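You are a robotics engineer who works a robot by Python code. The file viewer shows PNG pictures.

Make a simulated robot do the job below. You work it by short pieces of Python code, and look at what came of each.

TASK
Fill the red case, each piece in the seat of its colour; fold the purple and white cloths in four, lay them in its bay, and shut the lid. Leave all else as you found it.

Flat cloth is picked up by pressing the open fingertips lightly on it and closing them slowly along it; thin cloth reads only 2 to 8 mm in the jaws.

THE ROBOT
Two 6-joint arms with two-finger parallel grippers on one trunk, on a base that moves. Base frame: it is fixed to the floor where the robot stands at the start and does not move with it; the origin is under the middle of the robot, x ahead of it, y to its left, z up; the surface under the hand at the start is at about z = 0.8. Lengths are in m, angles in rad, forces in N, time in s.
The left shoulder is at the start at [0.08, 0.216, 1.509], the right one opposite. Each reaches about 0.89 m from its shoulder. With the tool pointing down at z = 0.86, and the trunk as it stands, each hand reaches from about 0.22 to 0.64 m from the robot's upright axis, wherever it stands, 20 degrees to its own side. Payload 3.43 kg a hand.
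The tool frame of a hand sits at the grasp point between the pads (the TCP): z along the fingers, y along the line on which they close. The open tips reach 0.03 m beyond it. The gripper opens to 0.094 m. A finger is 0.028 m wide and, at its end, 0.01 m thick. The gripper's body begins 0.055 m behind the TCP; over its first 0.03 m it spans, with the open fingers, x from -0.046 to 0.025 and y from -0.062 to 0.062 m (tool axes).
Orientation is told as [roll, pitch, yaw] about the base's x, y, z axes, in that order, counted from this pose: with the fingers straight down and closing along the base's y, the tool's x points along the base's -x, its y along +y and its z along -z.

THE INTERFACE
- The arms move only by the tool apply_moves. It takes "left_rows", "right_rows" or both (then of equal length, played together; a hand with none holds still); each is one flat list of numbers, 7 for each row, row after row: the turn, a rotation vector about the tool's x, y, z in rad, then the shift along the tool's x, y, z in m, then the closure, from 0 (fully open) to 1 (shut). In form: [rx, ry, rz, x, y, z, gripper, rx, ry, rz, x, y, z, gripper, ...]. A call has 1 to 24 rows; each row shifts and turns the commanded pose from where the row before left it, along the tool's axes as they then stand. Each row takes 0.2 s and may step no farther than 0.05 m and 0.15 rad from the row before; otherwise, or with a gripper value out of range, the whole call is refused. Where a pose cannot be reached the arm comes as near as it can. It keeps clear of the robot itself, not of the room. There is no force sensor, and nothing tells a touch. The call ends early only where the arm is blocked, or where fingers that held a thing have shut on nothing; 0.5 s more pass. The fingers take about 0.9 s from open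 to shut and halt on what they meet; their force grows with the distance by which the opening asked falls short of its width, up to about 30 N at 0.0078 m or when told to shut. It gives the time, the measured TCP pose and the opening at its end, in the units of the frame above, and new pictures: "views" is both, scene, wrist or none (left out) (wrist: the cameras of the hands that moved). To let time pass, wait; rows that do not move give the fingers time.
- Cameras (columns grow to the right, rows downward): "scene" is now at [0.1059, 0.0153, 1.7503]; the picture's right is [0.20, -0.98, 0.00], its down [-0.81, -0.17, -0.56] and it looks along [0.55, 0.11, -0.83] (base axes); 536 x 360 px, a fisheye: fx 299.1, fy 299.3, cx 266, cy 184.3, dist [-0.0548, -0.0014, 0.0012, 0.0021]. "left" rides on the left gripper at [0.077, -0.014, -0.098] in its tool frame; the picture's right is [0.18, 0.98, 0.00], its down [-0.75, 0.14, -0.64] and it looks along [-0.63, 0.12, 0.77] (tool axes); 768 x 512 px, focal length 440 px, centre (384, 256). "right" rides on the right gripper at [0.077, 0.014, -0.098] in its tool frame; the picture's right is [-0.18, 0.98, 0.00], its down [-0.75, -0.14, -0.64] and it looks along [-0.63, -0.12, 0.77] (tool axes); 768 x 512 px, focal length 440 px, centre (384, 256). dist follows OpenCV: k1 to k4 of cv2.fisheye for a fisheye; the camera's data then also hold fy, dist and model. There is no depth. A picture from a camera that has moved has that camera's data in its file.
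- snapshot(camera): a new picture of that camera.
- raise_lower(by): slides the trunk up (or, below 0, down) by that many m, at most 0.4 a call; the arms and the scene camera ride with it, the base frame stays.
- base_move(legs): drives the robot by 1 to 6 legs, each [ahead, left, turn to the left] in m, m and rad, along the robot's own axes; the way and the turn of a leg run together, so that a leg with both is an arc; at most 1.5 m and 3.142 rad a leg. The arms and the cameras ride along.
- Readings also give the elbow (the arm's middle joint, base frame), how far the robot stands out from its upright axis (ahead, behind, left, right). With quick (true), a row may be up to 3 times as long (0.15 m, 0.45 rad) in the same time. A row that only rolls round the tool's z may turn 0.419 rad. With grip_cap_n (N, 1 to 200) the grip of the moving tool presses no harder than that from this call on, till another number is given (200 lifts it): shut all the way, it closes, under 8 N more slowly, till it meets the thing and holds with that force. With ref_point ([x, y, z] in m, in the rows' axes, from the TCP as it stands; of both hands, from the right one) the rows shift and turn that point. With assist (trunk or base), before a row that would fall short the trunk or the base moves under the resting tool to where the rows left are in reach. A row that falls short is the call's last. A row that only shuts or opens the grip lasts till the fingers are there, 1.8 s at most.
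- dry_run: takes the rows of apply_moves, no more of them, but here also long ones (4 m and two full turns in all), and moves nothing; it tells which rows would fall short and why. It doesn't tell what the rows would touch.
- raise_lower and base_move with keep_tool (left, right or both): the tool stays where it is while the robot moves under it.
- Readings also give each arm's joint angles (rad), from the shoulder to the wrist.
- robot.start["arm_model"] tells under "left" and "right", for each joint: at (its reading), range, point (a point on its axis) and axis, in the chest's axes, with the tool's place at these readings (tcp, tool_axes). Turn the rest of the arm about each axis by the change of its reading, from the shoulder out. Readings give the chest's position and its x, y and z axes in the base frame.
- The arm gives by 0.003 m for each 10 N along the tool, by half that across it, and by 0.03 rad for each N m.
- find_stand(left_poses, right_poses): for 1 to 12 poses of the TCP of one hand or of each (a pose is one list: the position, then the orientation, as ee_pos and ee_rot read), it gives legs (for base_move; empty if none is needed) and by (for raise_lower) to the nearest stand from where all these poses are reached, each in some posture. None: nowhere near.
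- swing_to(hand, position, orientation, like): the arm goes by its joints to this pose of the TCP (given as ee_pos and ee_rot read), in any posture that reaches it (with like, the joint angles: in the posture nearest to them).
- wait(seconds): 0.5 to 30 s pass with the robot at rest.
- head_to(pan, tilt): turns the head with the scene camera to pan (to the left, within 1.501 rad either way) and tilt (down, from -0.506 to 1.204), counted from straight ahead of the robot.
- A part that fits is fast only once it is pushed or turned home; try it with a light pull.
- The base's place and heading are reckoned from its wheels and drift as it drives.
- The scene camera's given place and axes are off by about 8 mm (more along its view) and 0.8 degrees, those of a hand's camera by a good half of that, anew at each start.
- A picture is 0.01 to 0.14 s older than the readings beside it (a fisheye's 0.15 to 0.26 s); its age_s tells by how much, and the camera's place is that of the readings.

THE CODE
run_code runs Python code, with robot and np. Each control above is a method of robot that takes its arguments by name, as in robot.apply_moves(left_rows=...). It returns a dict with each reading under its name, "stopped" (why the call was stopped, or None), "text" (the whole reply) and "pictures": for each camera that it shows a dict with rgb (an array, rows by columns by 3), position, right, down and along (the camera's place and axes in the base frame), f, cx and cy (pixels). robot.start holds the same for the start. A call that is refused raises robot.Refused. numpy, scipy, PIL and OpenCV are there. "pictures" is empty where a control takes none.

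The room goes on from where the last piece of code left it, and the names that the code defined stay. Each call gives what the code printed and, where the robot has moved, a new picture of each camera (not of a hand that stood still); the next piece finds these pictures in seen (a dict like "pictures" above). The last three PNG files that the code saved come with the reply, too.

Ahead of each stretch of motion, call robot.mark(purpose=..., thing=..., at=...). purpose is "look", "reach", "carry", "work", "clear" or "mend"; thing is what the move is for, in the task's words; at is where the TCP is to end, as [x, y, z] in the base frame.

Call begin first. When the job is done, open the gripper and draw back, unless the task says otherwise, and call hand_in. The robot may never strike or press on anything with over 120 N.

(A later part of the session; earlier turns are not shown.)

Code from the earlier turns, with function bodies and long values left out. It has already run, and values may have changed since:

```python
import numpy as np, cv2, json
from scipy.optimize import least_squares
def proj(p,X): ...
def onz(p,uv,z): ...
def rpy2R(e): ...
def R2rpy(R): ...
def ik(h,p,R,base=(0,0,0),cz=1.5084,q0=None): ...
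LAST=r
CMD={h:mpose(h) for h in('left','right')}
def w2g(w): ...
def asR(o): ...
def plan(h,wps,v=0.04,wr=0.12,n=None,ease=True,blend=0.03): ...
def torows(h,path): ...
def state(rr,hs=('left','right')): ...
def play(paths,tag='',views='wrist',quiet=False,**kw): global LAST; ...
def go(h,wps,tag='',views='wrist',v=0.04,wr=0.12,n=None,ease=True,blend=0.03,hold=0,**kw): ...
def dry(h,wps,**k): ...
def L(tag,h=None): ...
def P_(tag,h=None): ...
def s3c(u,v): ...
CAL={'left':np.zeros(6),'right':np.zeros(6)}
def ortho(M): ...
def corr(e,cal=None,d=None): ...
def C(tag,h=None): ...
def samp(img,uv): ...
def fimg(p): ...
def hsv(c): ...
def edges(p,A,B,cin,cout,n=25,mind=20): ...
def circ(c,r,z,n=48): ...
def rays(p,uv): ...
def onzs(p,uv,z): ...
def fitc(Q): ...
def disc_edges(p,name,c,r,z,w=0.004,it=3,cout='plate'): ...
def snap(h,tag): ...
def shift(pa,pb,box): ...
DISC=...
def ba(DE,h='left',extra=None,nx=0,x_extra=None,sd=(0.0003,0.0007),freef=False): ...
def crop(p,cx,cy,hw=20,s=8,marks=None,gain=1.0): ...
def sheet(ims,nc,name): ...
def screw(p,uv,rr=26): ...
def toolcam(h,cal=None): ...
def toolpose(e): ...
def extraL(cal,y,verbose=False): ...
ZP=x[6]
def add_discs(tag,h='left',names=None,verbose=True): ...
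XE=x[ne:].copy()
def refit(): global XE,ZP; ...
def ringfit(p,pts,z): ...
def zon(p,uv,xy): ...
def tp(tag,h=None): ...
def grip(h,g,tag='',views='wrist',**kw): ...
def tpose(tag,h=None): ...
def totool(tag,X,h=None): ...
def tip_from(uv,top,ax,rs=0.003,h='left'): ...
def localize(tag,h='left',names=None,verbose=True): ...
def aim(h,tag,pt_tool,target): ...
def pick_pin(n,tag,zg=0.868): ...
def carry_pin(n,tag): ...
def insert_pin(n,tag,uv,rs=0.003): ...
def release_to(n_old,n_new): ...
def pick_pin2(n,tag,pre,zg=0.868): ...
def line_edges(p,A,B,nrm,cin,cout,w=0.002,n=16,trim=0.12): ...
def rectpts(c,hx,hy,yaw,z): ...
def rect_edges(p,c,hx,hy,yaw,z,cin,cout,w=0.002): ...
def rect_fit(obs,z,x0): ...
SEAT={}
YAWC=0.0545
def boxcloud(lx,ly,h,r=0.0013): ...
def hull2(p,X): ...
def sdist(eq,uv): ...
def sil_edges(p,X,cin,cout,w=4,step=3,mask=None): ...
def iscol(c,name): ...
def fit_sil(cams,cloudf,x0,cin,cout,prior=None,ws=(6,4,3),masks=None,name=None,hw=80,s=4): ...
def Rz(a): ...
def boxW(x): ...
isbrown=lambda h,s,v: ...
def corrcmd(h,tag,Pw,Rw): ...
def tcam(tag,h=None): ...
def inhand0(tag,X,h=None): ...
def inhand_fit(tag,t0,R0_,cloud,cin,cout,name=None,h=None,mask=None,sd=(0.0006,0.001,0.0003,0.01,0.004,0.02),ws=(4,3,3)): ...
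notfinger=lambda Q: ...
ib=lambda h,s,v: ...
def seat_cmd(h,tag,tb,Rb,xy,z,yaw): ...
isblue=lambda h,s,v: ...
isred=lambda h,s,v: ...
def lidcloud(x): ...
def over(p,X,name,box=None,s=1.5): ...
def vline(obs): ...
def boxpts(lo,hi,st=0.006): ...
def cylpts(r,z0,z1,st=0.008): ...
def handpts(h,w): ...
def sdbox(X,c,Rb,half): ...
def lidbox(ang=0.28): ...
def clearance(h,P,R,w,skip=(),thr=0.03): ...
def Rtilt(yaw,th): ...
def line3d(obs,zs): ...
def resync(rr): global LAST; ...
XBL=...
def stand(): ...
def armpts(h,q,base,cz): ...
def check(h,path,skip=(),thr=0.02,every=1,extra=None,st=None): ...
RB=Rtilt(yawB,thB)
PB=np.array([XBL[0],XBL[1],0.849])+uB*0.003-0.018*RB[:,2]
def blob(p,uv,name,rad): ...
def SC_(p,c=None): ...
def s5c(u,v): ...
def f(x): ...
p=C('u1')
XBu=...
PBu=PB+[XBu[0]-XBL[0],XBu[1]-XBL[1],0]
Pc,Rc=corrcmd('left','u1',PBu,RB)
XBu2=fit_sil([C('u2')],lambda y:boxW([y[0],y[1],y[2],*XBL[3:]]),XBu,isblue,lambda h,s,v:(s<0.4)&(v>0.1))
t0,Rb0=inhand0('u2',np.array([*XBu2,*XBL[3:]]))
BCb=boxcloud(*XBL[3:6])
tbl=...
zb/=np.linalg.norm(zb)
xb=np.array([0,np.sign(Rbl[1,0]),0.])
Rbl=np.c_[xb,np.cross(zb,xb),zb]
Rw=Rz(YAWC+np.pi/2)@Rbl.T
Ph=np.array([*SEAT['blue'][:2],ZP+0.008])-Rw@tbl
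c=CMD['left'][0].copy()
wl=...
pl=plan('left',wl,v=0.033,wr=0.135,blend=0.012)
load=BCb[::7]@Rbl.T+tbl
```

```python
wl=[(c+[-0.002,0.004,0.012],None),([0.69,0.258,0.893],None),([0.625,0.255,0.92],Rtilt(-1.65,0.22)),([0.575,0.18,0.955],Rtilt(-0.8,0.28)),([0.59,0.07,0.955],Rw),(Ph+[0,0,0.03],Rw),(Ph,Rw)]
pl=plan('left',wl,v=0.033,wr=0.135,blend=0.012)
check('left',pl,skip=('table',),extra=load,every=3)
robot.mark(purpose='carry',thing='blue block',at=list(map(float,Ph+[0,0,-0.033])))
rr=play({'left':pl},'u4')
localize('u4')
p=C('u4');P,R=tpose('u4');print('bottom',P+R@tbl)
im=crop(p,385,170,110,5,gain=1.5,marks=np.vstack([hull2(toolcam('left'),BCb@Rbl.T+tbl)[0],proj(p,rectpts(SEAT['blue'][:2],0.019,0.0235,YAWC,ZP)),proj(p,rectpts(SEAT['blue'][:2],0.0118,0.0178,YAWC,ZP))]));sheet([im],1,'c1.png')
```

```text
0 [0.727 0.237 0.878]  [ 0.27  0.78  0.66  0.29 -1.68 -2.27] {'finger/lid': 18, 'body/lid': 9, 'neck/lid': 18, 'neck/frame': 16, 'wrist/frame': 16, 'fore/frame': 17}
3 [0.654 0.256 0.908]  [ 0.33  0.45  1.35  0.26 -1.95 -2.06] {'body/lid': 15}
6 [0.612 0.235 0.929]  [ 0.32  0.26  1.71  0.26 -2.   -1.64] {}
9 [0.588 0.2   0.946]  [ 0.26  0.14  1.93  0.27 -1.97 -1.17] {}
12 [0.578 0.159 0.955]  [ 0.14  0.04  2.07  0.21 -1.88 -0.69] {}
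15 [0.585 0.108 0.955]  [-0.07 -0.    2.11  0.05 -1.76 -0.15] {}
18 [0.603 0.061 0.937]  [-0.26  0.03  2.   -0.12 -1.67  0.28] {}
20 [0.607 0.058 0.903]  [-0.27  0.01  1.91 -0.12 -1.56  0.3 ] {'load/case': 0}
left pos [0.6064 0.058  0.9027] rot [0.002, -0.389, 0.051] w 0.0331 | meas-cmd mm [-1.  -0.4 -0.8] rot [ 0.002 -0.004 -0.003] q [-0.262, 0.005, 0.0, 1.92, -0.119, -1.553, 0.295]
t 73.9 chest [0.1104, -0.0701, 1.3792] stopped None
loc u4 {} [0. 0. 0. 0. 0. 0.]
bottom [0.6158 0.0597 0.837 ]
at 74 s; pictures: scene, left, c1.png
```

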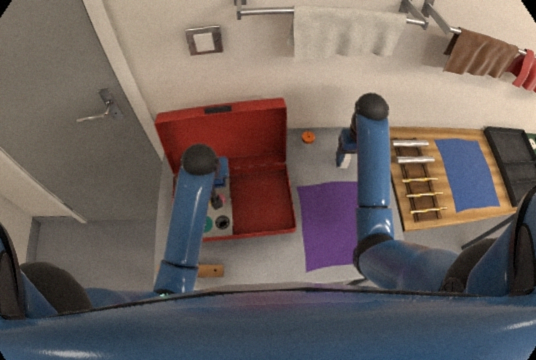

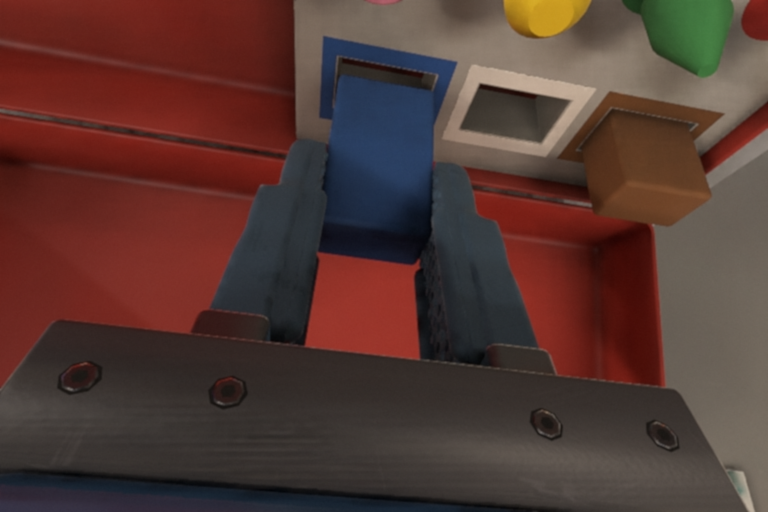

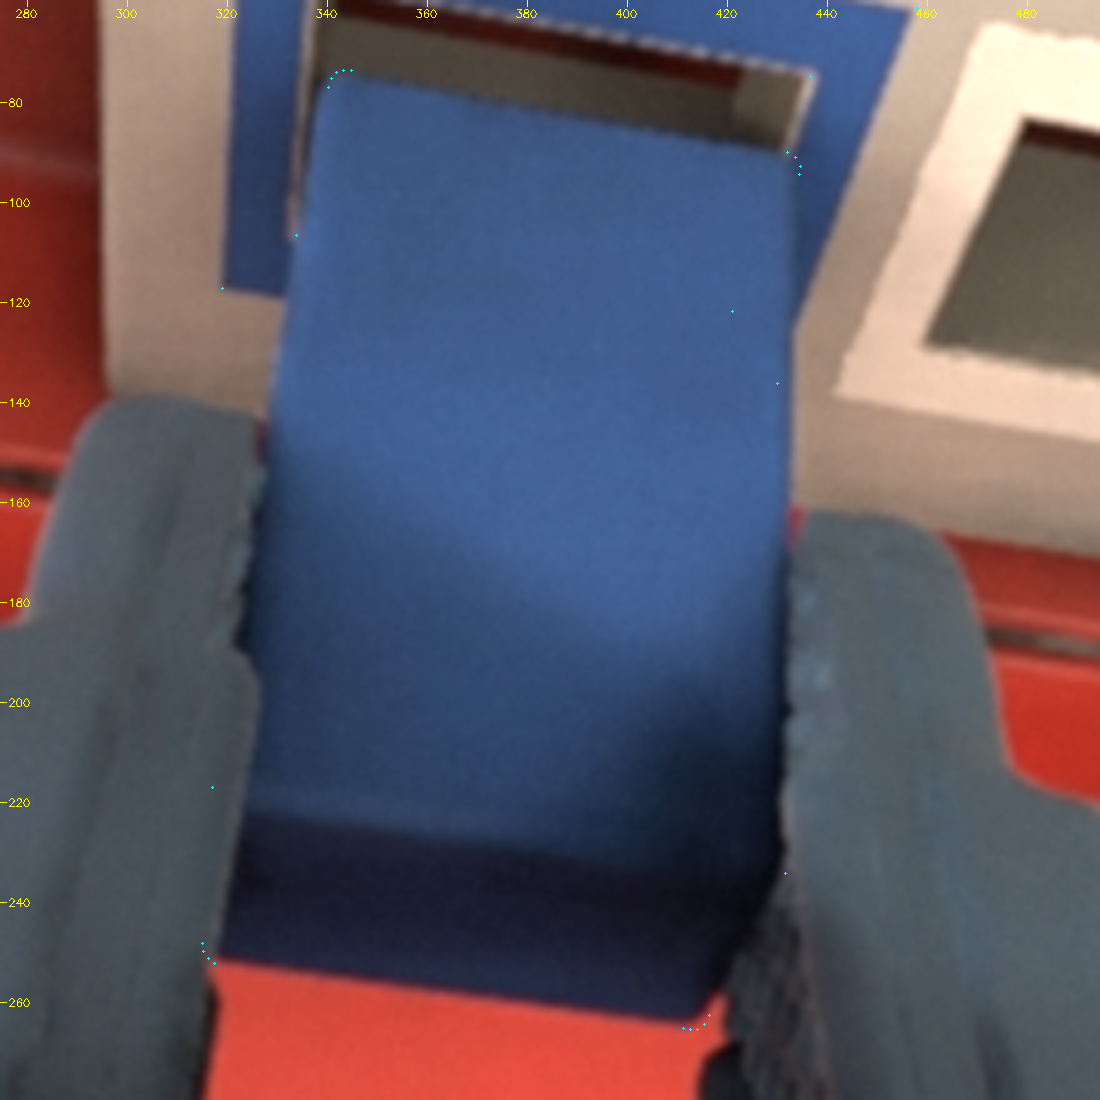

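```python
def seat_edges(p,names=None):
    out={}
    for n in names or SEAT:
        x0=SEAT[n];E=rect_edges(p,x0[:2],0.019,0.0235,YAWC,ZP,n,'plate',0.002)
        if sum(len(e) for e in E)>=6: out[n]=E
    return out
def seat_res(p,n,E):
    r=[];R=Rz(YAWC)[:2,:2]
    for i,uv in enumerate(E):
        if len(uv):
            Q=onzs(p,uv,ZP);dep=(Q-p['position'])@p['along'];q=(Q[:,:2]-SEAT[n][:2])@R
            r.append([q[:,1]-0.0235,q[:,0]+0.019,q[:,1]+0.0235,q[:,0]-0.019][i]/dep*p['f'])
    return np.concatenate(r)
def localize(tag,h='left',names=None,verbose=True,sd=(0.0007,0.0015)):
    e=L(tag,h);e.pop('d',None)
    for it in range(2):
        D=add_discs(tag,h,names,verbose=False);SE=seat_edges(C(tag,h))
        def f(d):
            p=corr(e,None,d);res=[d[:3]/sd[0],d[3:]/sd[1]]
            for (t,n),uv in D.items():
                Q=onzs(p,uv,ZP);dep=(Q-p['position'])@p['along'];rr=(np.linalg.norm(Q[:,:2]-DISC[n][:2],axis=1)-DISC[n][2])/dep*p['f']
                res.append((rr-rr.mean()*(0.8 if len(uv)>36 else 0))/0.6)
            for n,E in SE.items(): res.append(seat_res(p,n,E)/0.8)
            return np.concatenate(res)
        s=least_squares(f,np.zeros(6),x_scale=0.001,loss='soft_l1',f_scale=2);e['d']=s.x
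    if verbose: print('loc',tag,{n:len(v) for (t,n),v in D.items()},{n:[len(u) for u in E] for n,E in SE.items()},np.round(s.x*1000,2),'rms',round(float(np.sqrt((s.fun**2).mean())),2))
localize('u4')
tb2,Rb2=inhand_fit('u4',tbl,Rbl,BCb,isblue,lambda h,s,v:((h<70)|(h>300)),name='c1.png',sd=(0.0005,0.0005,0.0005,0.003,0.004,0.003))
print(tbl,tb2)
a,Ra=seat_cmd('left','u4',tb2,Rbl,SEAT['blue'][:2],ZP+0.002,YAWC+np.pi/2)
robot.mark(purpose='work',thing='blue block',at=list(map(float,a+[0,0,-0.028])))
if np.linalg.norm((a-CMD['left'][0])[:2])<0.003:
    rr=go('left',[(a,Ra),(a+[0,0,-0.006],None),(a+[0,0,-0.028],None)],'u5',v=0.007,blend=0.002)
    localize('u5');P,R=tpose('u5');print('bottom at',P+R@tb2)
```

```text
loc u4 {} {'brown': [7, 16, 16, 0], 'white': [16, 16, 9, 9], 'blue': [16, 16, 11, 0]} [-0.15  0.07  0.06  0.04  1.36  0.35] rms 0.46
fit [ 0.     -0.0003 -0.001  -0.0006 -0.0002 -0.001 ] +- [0.0002 0.0001 0.0004 0.0028 0.004  0.0028] [(54, 0.36)]
[0.0158 0.0001 0.0645] [ 0.0158 -0.0001  0.0635]
corr mm [ 2.   -0.32 -6.25] rot [-0.002  0.003  0.002]
left pos [0.6086 0.0577 0.8695] rot [0.002, -0.382, 0.059] w 0.0331 | meas-cmd mm [-0.8 -0.4  0.3] rot [0.004 0.    0.003] q [-0.262, 0.0, 0.0, 1.822, -0.122, -1.459, 0.316]
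t 75.6 chest [0.1105, -0.0702, 1.3792] stopped None
loc u5 {} {'brown': [6, 14, 10, 0], 'white': [10, 16, 3, 4], 'blue': [4, 12, 0, 0]} [-0.13 -0.12 -0.46  0.63  1.47  0.43] rms 0.51
bottom at [0.6167 0.0591 0.8042]
at 76 s; pictures: scene, left, c1.png
```

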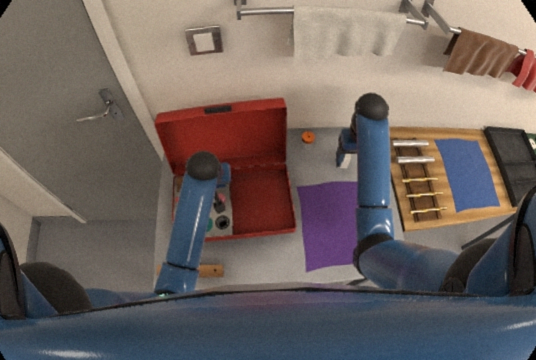

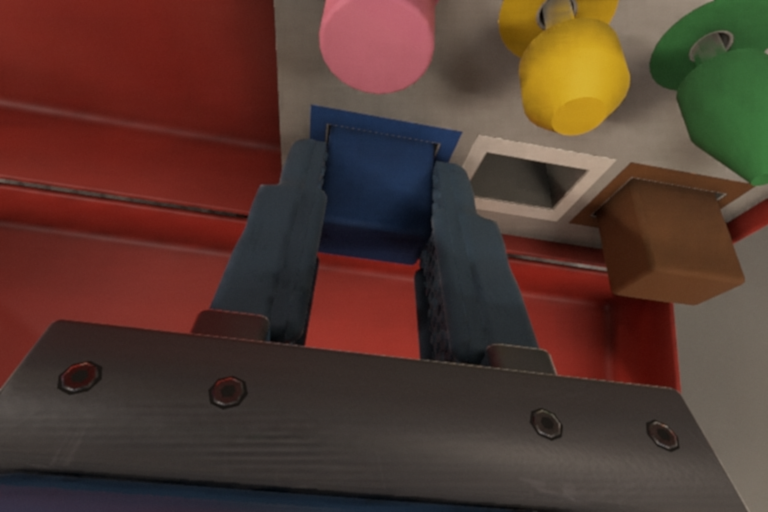

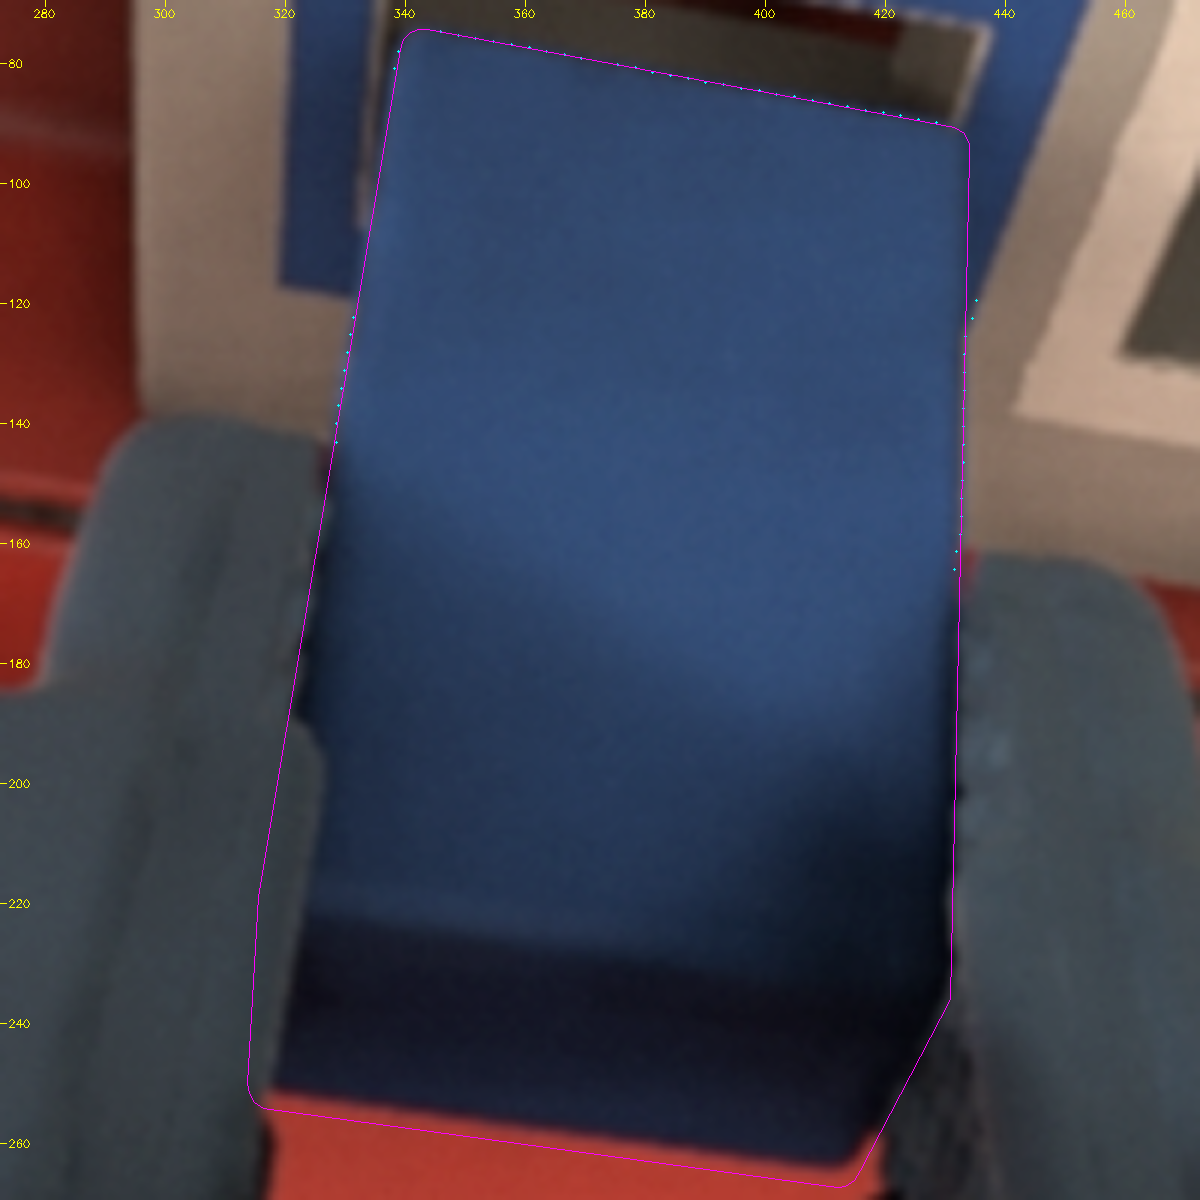

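```python
FTR=[('r2',0.094,-1,1,(229,181)),('r2',0.094,1,1,(527,127)),('r2',0.094,-1,-1,(258,245)),('s3',0.0612,-1,1,(275,172)),('s3',0.0612,1,1,(472,137)),('s3',0.0612,-1,-1,(301,238))]
SCR=np.array([(79,438),(191.5,426),(500.5,393.5),(645,378.5)],float)
sheet([crop(P_(t,'right'),*uv,hw=15,s=10,marks=uv,gain=1.5) for t,_,_,_,uv in FTR],3,'c1.png')
sheet([crop(P_('s3','right'),*uv,hw=26,s=10,marks=uv,gain=2.5) for uv in SCR],2,'c2.png');print(XE)
```

```text
[ 0.0139  0.0008  0.0299  0.0393  0.0215  0.0249 -0.0644]
at 76 s; pictures: c1.png, c2.png
```

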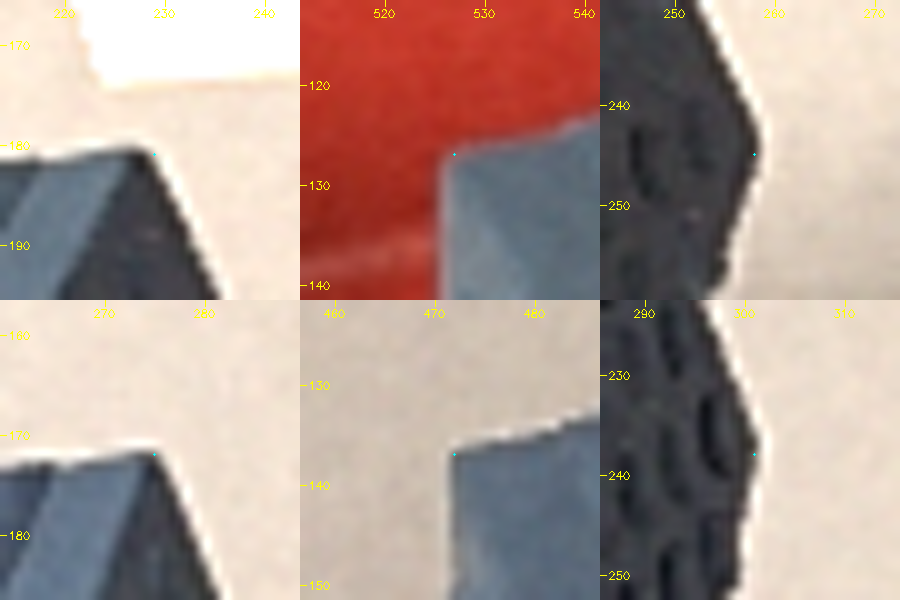

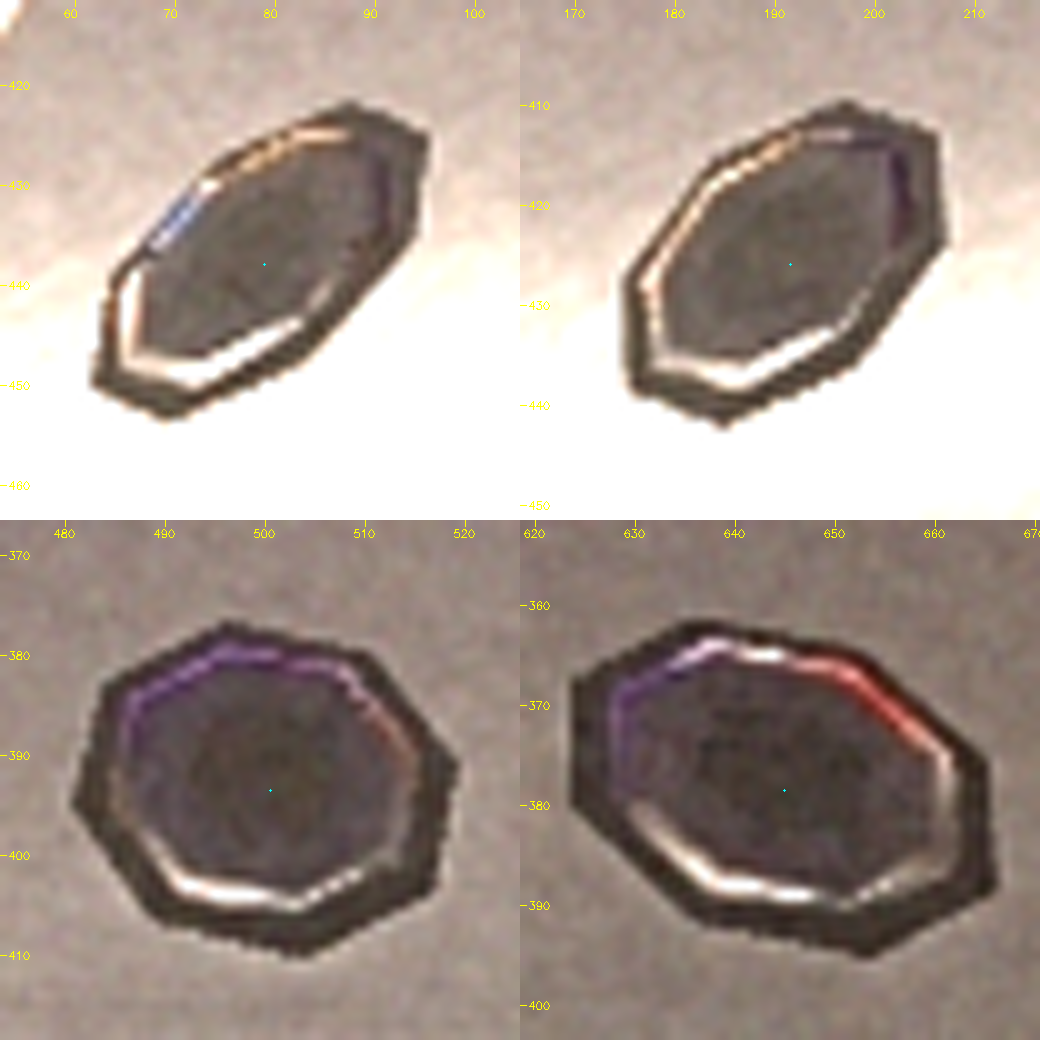

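```python
FTR=[(0.094,-1,1,(228.4,179.9)),(0.094,1,1,(525.7,126.4)),(0.094,-1,-1,(258.8,244.3)),(0.0612,-1,1,(275.3,171.4)),(0.0612,1,1,(471.4,136.3)),(0.0612,-1,-1,(301.5,236.7))]
SCR=np.array([(78.6,437.8),(191.0,426),(500.1,393.5),(645,378.4)])
def extraR(cal):
    p=toolcam('right',cal);xn,dl,zt,a,b,sx,sz=XE
    r1=np.array([proj(p,[xn*k,s*(w/2+dl),zt])[0]-uv for w,s,k,uv in FTR])
    r2=proj(p,[[sx,-a,sz],[sx,-b,sz],[sx,b,sz],[sx,a,sz]])-SCR
    return np.r_[r1.ravel()/0.7,r2.ravel()/0.4,cal[:3]/0.004,cal[3:]/0.007]
s=least_squares(extraR,np.zeros(6),x_scale=0.001);CAL['right']=s.x;print(s.x,np.sqrt(np.diag(np.linalg.inv(s.jac.T@s.jac))),np.round(s.fun,1))
iswh=lambda h,s,v:(v>0.6)&(s<0.3)
rt=['r2','s1','s2','s3']
print([onz(C(t,'right'),uv,0.8) for t,uv in(('s3',(358,158)),('s3',(417,155)),('s1',(372,161)),('s1',(409,158)))])
XW=fit_sil([C(t,'right') for t in('r2','s1','s3')],boxW,[0.671,-0.331,np.pi/2+0.13,0.0336,0.022,0.06,0.8],iswh,lambda h,s,v:(s<0.3)&(v>0.25)&((h<70)|(h>300)),prior=lambda y:np.array([(y[6]-0.7997)/0.0003,(y[3]-0.0336)/0.0004,(y[4]-0.022)/0.0004]),name='c1.png',hw=70,s=4,ws=(7,5,3))
```

```text
[ 0.0018 -0.0015  0.0009 -0.0077 -0.0018  0.0042] [0.0001 0.0001 0.0001 0.001  0.0013 0.001 ] [-0.5 -0.8  0.4  0.6  0.6 -0.3  0.5 -0.6 -0.2  0.2  0.7  1.  -0.6  0.3  0.3  0.1  0.5 -0.  -0.6 -0.3  0.5 -0.4  0.2 -1.1 -0.3  0.6]
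[array([ 0.6575, -0.3463,  0.8   ]), array([ 0.6621, -0.3132,  0.8   ]), array([ 0.6581, -0.3454,  0.8   ]), array([ 0.6616, -0.3124,  0.8   ])]
fit [ 0.6697 -0.3311  1.4557  0.0336  0.0212  0.0597  0.7996] +- [0.0002 0.0001 0.0053 0.0001 0.0003 0.0004 0.0003] [(44, 0.3), (64, 0.19), (91, 0.21)]
at 76 s; pictures: c1.png
```

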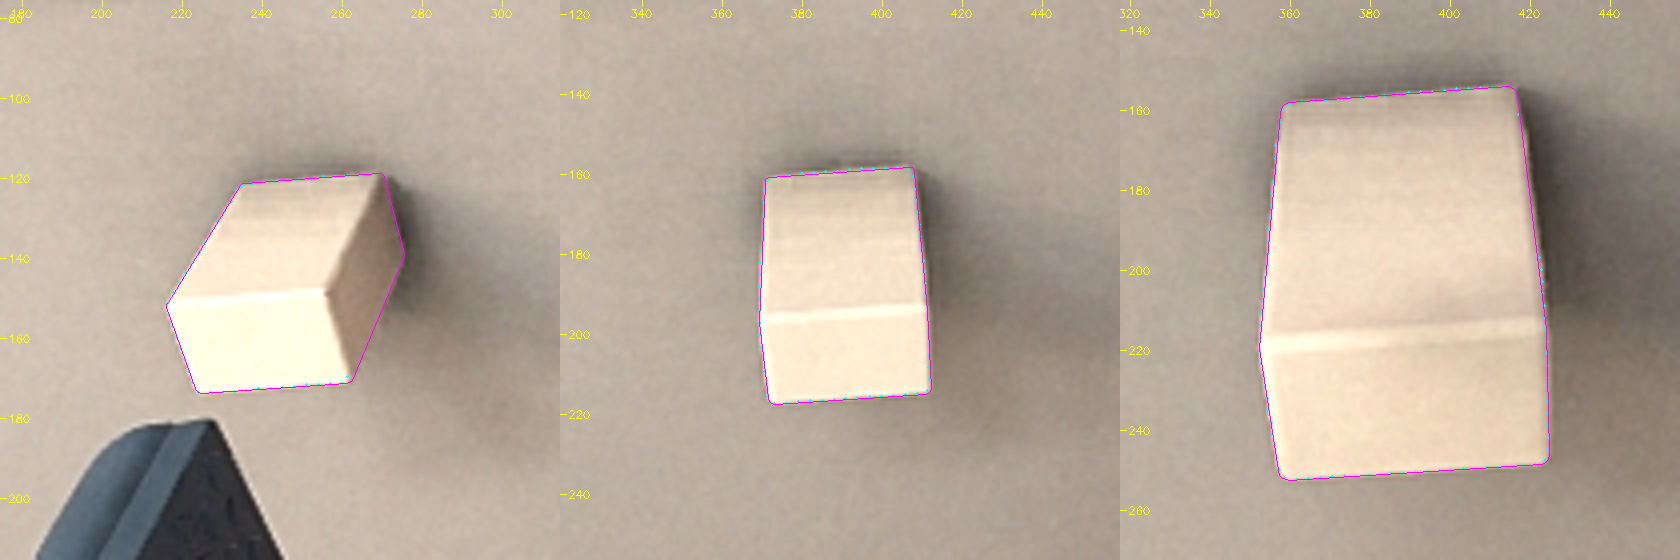

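```python
def both(wl,wr,tag='',views='wrist',v=0.04,wr_=0.13,blend=0.02,chk=False,**kw):
    n=max(len(plan('left',wl,v,wr_,blend=blend)),len(plan('right',wr,v,wr_,blend=blend)))
    P={'left':plan('left',wl,v,wr_,n=n,blend=blend),'right':plan('right',wr,v,wr_,n=n,blend=blend)}
    if chk:
        for h in P: print(h);check(h,P[h],every=chk)
        return P
    return play(P,tag,views,**kw)
def reach_ok(h,path):
    base,cz=stand();q=np.array(LAST[h+'_joint angles']);worst=0
    for P,R,g in path:
        q,e=ik(h,P,R,base,cz,q);worst=max(worst,e)
    return worst
c=CMD['left'][0].copy();zt=CMD['left'][1][:,2]
robot.mark(purpose='clear',thing='blue block',at=[0.57,0.33,0.92])
grip('left',w2g(0.046),views='none',quiet=True)
wl=[(c-0.045*zt+[0,0,0.005],None),([0.57,0.14,0.93],Rtilt(0,0.3)),([0.57,0.33,0.915],Rtilt(0,0.15))]
wr=[([0.669,-0.331,0.912],[0,0,XW[2]],w2g(0.045))]
PP=both(wl,wr,chk=3)
if max(reach_ok(h,PP[h]) for h in PP)<0.001:
    robot.mark(purpose='reach',thing='white block',at=[0.6697,-0.3311,0.866])
    rr=play(PP,'w1')
    XW2=fit_sil([C('w1','right')],lambda y:boxW([y[0],y[1],y[2],0.0336,0.0217,0.0598,0.7997]),XW[:3],iswh,lambda h,s,v:(s<0.3)&(v>0.2)&((h<70)|(h>300)),name='c1.png',hw=90,s=4)
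```

```text
left
0 [0.604 0.058 0.884]  [-0.27 -0.    1.87 -0.12 -1.5   0.31] {'finger/case': 13}
3 [0.58  0.105 0.924]  [-0.13 -0.04  2.05 -0.05 -1.68  0.14] {}
6 [0.57  0.187 0.926]  [ 0.12 -0.02  2.05  0.03 -1.77 -0.12] {}
9 [0.57  0.271 0.92 ]  [ 0.35  0.06  1.95  0.07 -1.82 -0.33] {}
12 [0.57  0.33  0.915]  [ 0.48  0.14  1.83  0.07 -1.84 -0.46] {}
right
0 [ 0.623 -0.326  0.929]  [ 0.1   0.26  1.73 -0.   -1.99 -0.16] {}
3 [ 0.635 -0.327  0.924]  [ 0.1   0.29  1.67 -0.   -1.96 -0.53] {}
6 [ 0.648 -0.329  0.92 ]  [ 0.1   0.32  1.61 -0.   -1.93 -0.91] {}
9 [ 0.66  -0.33   0.915]  [ 0.1   0.35  1.55 -0.   -1.9  -1.29] {}
12 [ 0.669 -0.331  0.912]  [ 0.1   0.37  1.51 -0.   -1.88 -1.55] {}
left pos [0.5687 0.3299 0.9149] rot [-0.003, -0.154, 0.0] w 0.0461 | meas-cmd mm [-1.3 -0.1 -0.1] rot [-0.003 -0.004 -0.   ] q [0.494, 0.138, 0.0, 1.841, 0.079, -1.845, -0.466]
right pos [ 0.6687 -0.3316  0.9121] rot [0.0, 0.002, 1.456] w 0.0443 | meas-cmd mm [-0.3 -0.6  0.1] rot [-0.002  0.     0.   ] q [0.091, 0.375, 0.0, 1.504, -0.002, -1.881, -1.55]
t 79.5 chest [0.1105, -0.0701, 1.3792] stopped None
fit [ 0.6693 -0.3306  1.4641] +- [0.     0.0001 0.003 ] [(120, 0.33)]
at 80 s; pictures: scene, right, left, c1.png
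```

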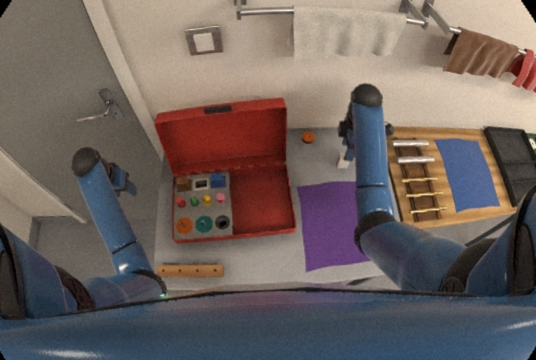

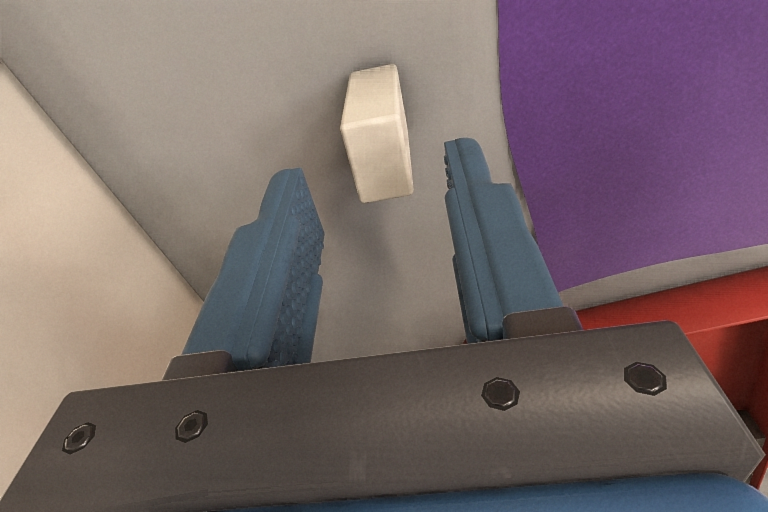

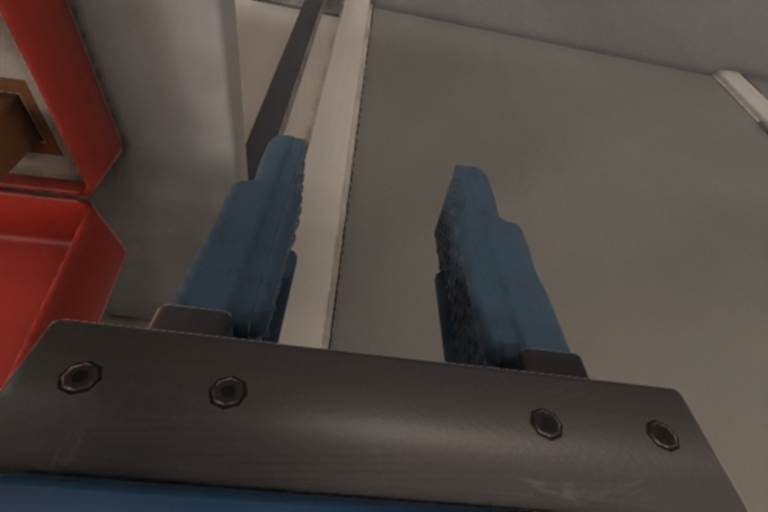

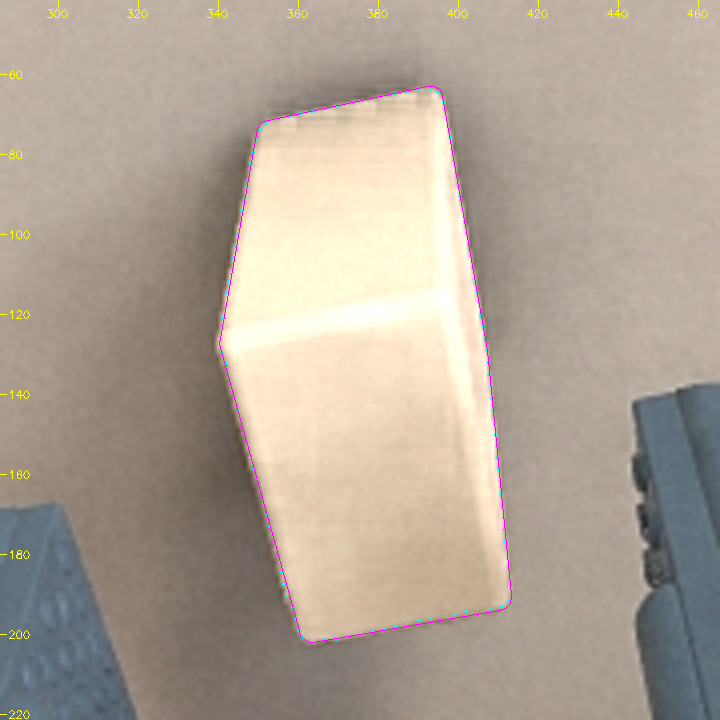

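```python
XWf=np.array([XW2[0],XW2[1],1.461,0.0336,0.0217,0.0598,0.7997])
Pg,Rg=corrcmd('right','w1',[XWf[0],XWf[1],0.866],rpy2R([0,0,XWf[2]]))
go('right',[(Pg,Rg,w2g(0.04))],'w2',v=0.022)
tbl_=lambda h,s,v:(s<0.3)&(v>0.2)&((h<70)|(h>300))
y=fit_sil([C('w2')],lambda y:boxW([y[0],y[1],*XWf[2:]]),XWf[:2],iswh,tbl_)
w=grip('right',1.0,'w3')['right_width']
t0,Rb0=inhand0('w2',np.array([*y,*XWf[2:]]));BCw=boxcloud(*XWf[3:6])
tw,Rbw=inhand_fit('w3',t0,Rb0,BCw,iswh,tbl_,name='c1.png',sd=(0.0004,0.0007,0.0003,0.005,0.003,0.005));print(t0,tw)
s=SEAT['white'][:2];YS=[0,0,YAWC+np.pi/2]
wl=[(Pg+[-0.002,0.002,0.03],None),([0.61,-0.22,0.945],None),([0.595,-0.03,0.955],YS),([0.608,0.10,0.955],YS),([*s,0.935],YS),([*s,0.904],YS)]
pl=plan('right',wl,v=0.04,blend=0.015);check('right',pl,every=2,skip=('table',),extra=BCw[::7]@Rbw.T+tw)
if 0.017<w<0.025 and reach_ok('right',pl)<0.001:
    robot.mark(purpose='carry',thing='white block',at=[*map(float,s),0.871])
    play({'right':pl},'w4');localize('w4','right')
    p=C('w4');P,R=tpose('w4');print('bottom',P+R@tw)
    sheet([crop(p,375,170,110,5,gain=1.3,marks=np.vstack([hull2(toolcam('right'),BCw@Rbw.T+tw)[0],proj(p,rectpts(s,0.019,0.0235,YAWC,ZP)),proj(p,rectpts(s,0.0118,0.0178,YAWC,ZP))]))],1,'c2.png')
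```

```text
right pos [ 0.6691 -0.3295  0.8658] rot [0.002, 0.002, 1.456] w 0.0414 | meas-cmd mm [-0.8  0.1  0.3] rot [-0.004  0.003 -0.005] q [0.087, 0.36, 0.0, 1.382, -0.002, -1.744, -1.545]
t 80.8 chest [0.1106, -0.0701, 1.3792] stopped None
fit [ 0.6691 -0.3307] +- [0.     0.0001] [(103, 0.41)]
right pos [ 0.6692 -0.3305  0.8661] rot [0.002, -0.003, 1.461] w 0.0212 | meas-cmd mm [-0.7 -0.9  0.6] rot [0.001 0.002 0.   ] q [0.091, 0.361, 0.0, 1.381, 0.003, -1.745, -1.555]
t 81.6 chest [0.1103, -0.0701, 1.3792] stopped None
fit [-0.0005  0.0005 -0.     -0.      0.0001  0.001 ] +- [0.0001 0.0001 0.0003 0.003  0.0029 0.0043] [(54, 0.22)]
[ 0.0004 -0.0004  0.0663] [-0.      0.      0.0663]
0 [ 0.668 -0.327  0.886]  [ 0.09  0.36  1.45  0.   -1.81 -1.55] {}
2 [ 0.637 -0.27   0.922]  [-0.03  0.29  1.67  0.   -1.95 -1.43] {}
3 [ 0.62  -0.238  0.937] ERR 0.002 [-0.11  0.26  1.75  0.   -2.01 -1.35] {}
4 [ 0.609 -0.203  0.946] ERR 0.010 [-0.19  0.24  1.79  0.   -2.01 -1.28] {}
5 [ 0.606 -0.163  0.948] ERR 0.010 [-0.28  0.26  1.77  0.   -2.01 -1.22] {}
6 [ 0.602 -0.124  0.95 ] ERR 0.008 [-0.37  0.29  1.73  0.   -2.01 -1.17] {}
7 [ 0.599 -0.085  0.952] ERR 0.006 [-0.45  0.33  1.69  0.   -2.01 -1.12] {}
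8 [ 0.596 -0.046  0.954] ERR 0.002 [-0.53  0.38  1.63  0.   -2.01 -1.08] {}
10 [0.601 0.033 0.955]  [-0.66  0.51  1.42  0.   -1.94 -0.97] {}
12 [0.611 0.105 0.945]  [-0.75  0.67  1.11  0.   -1.78 -0.88] {}
14 [0.614 0.111 0.904]  [-0.75  0.7   0.94  0.   -1.64 -0.87] {'load/case': 0}
at 82 s; pictures: scene, right, c1.png
```

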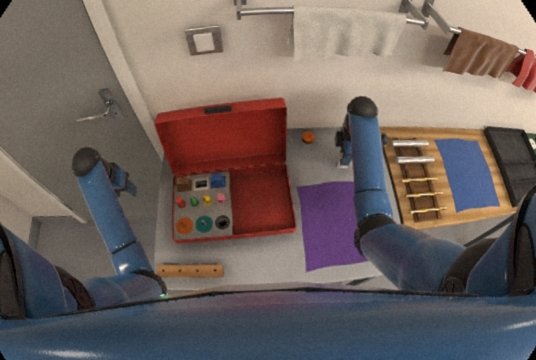

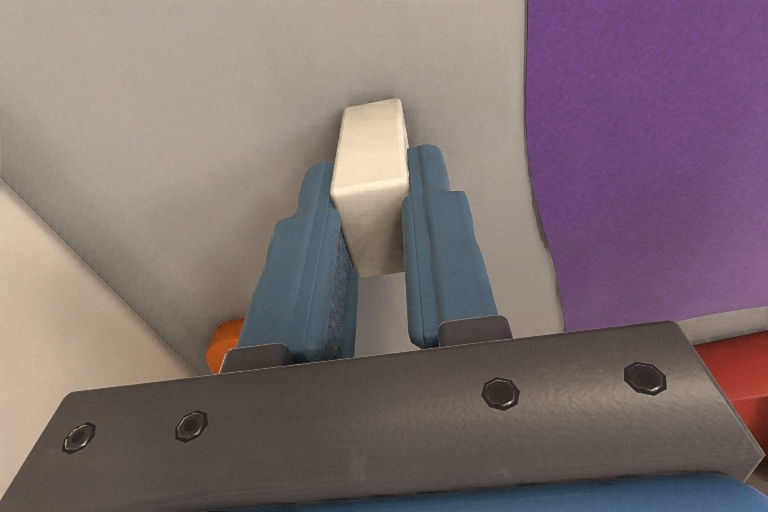

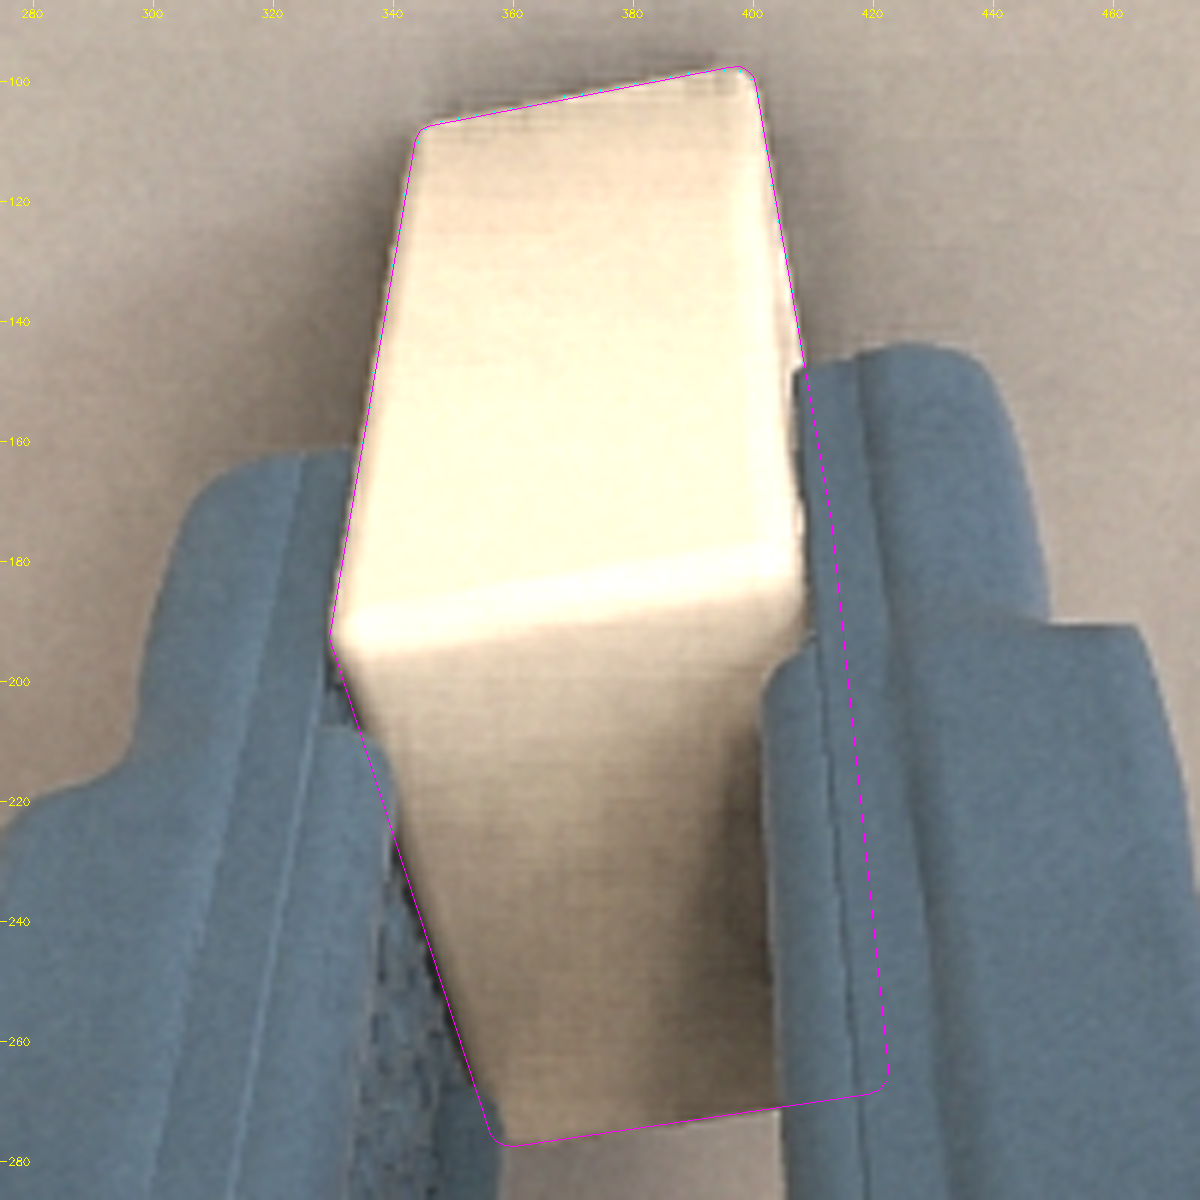

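```python
wl=[(Pg+[-0.002,0.002,0.025],None),([0.615,-0.22,0.922],None),([0.605,-0.09,0.93],YS),([0.605,0.0,0.952],YS),([0.611,0.10,0.952],YS),([*s,0.935],YS),([*s,0.904],YS)]
pl=plan('right',wl,v=0.04,blend=0.015);check('right',pl,every=2,skip=('table',),extra=BCw[::7]@Rbw.T+tw)
if reach_ok('right',pl)<0.001:
    robot.mark(purpose='carry',thing='white block',at=[*map(float,s),0.871])
    play({'right':pl},'w4');localize('w4','right')
    p=C('w4');P,R=tpose('w4');print('bottom',P+R@tw)
    sheet([crop(p,375,170,110,5,gain=1.3,marks=np.vstack([hull2(toolcam('right'),BCw@Rbw.T+tw)[0],proj(p,rectpts(s,0.019,0.0235,YAWC,ZP)),proj(p,rectpts(s,0.0118,0.0178,YAWC,ZP))]))],1,'c2.png')
```

```text
0 [ 0.667 -0.326  0.885]  [ 0.09  0.36  1.45  0.   -1.8  -1.55] {}
2 [ 0.637 -0.264  0.909]  [-0.04  0.28  1.64  0.   -1.92 -1.41] {}
4 [ 0.613 -0.195  0.924]  [-0.21  0.25  1.73  0.   -1.98 -1.28] {}
6 [ 0.607 -0.118  0.928]  [-0.38  0.3   1.67  0.   -1.97 -1.21] {}
8 [ 0.605 -0.043  0.942]  [-0.53  0.39  1.57  0.   -1.97 -1.1 ] {}
10 [0.607 0.033 0.952]  [-0.65  0.52  1.4   0.   -1.92 -0.97] {}
12 [0.612 0.104 0.944]  [-0.74  0.68  1.1   0.   -1.78 -0.88] {}
14 [0.614 0.111 0.904]  [-0.75  0.7   0.94  0.   -1.64 -0.87] {'load/case': 0}
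right pos [0.6137 0.1107 0.9048] rot [0.0, -0.002, 1.625] w 0.0212 | meas-cmd mm [-0.4 -0.2  0.8] rot [ 0.002  0.    -0.   ] q [-0.756, 0.696, 0.0, 0.944, 0.002, -1.639, -0.873]
t 85.1 chest [0.1106, -0.0699, 1.3792] stopped None
loc w4 {'orange': 47, 'teal': 26} {'blue': [3, 5, 0, 0]} [-0.95  0.96 -0.4  -1.9  -1.69 -3.12] rms 0.65
bottom [0.6125 0.1113 0.8384]
at 85 s; pictures: scene, right, c2.png
```

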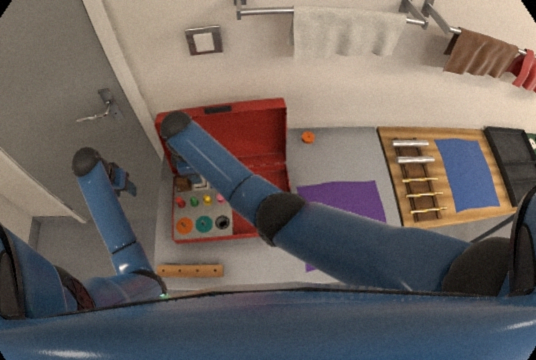

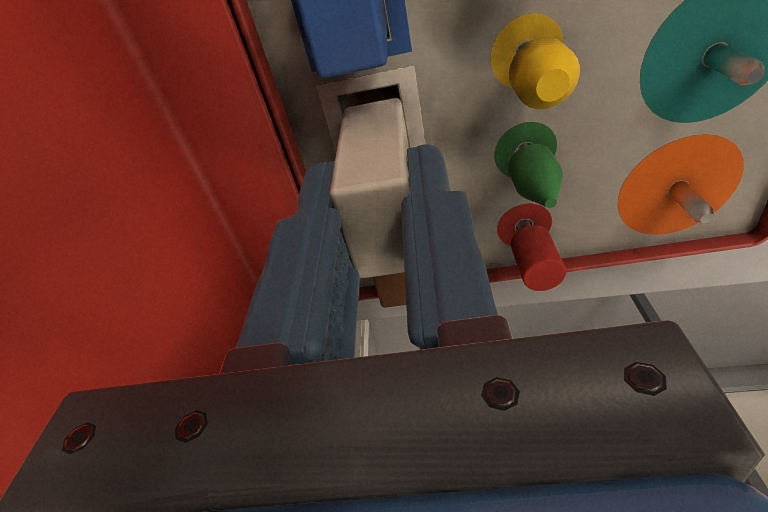

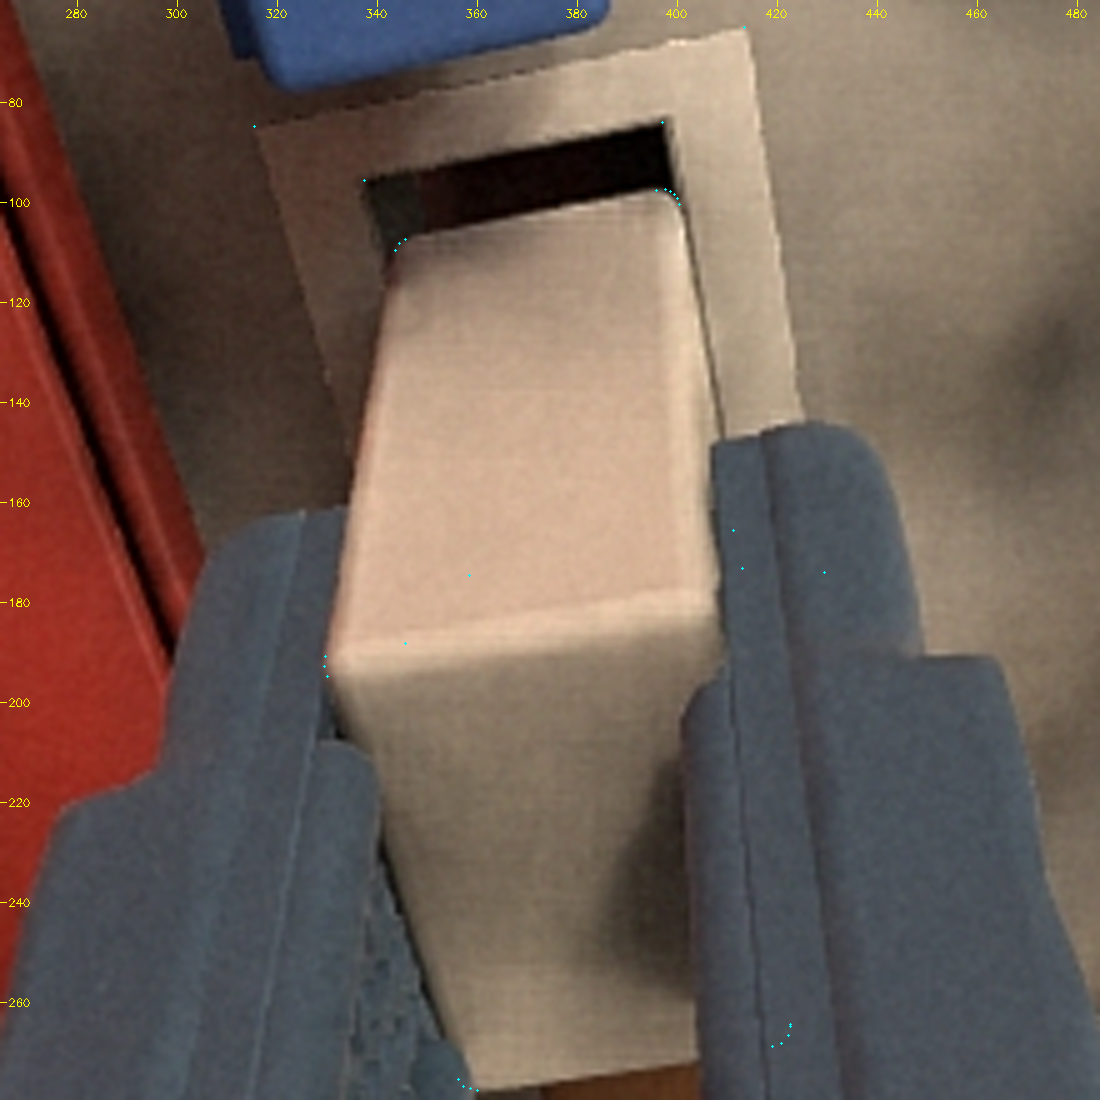

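```python
_iscol2=iscol
def iscol(c,name):
    if isinstance(name,str) and name=='plate':
        h,s,v=hsv(c).T;return (s<0.38)&(v>0.27)&((h<60)|(h>340))
    if isinstance(name,str) and name=='white':
        h,s,v=hsv(c).T;return (s<0.38)&(v>0.4)
    return _iscol2(c,name)
localize('w4','right',sd=(0.001,0.002))
p=C('w4');print(onz(p,(337.8,95.5),ZP),onz(p,(398,84),ZP),rectpts(s,0.0118,0.0178,YAWC,ZP)[2:])
a,Ra=seat_cmd('right','w4',tw,Rbw,s,ZP+0.002,YAWC+np.pi/2)
robot.mark(purpose='work',thing='white block',at=list(map(float,a+[0,0,-0.028])))
if np.linalg.norm((a-CMD['right'][0])[:2])<0.003:
    rr=go('right',[(a,Ra),(a+[0,0,-0.006],None),(a+[0,0,-0.0285],None)],'w5',v=0.007,blend=0.002)
    localize('w5','right',sd=(0.001,0.002));P,R=tpose('w5');print('bottom at',P+R@tw)
```

```text
loc w4 {'orange': 47, 'teal': 26, 'yellow': 31, 'green': 34, 'red': 28} {'white': [1, 10, 4, 2], 'blue': [3, 5, 0, 1]} [-0.93  1.37 -0.93 -2.68  0.1  -2.25] rms 0.95
[0.6265 0.0939 0.8297] [0.6028 0.0928 0.8297] [[0.6033 0.0925 0.8297]
 [0.6268 0.0938 0.8297]]
corr mm [ 1.78 -0.63 -6.1 ] rot [-0.0016  0.0019 -0.0025]
right pos [0.6157 0.1104 0.8702] rot [0.0, -0.002, 1.625] w 0.0212 | meas-cmd mm [-0.2  0.1  0.8] rot [ 0.004 -0.002  0.002] q [-0.752, 0.721, 0.0, 0.789, 0.002, -1.51, -0.876]
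t 86.9 chest [0.1104, -0.0701, 1.3792] stopped None
loc w5 {'orange': 29, 'teal': 21, 'yellow': 32, 'green': 36, 'red': 23} {'blue': [3, 7, 0, 4]} [-1.31  1.72 -0.5  -8.95  0.66 -0.43] rms 1.0
bottom at [0.6139 0.1113 0.8035]
at 87 s; pictures: scene, right
```

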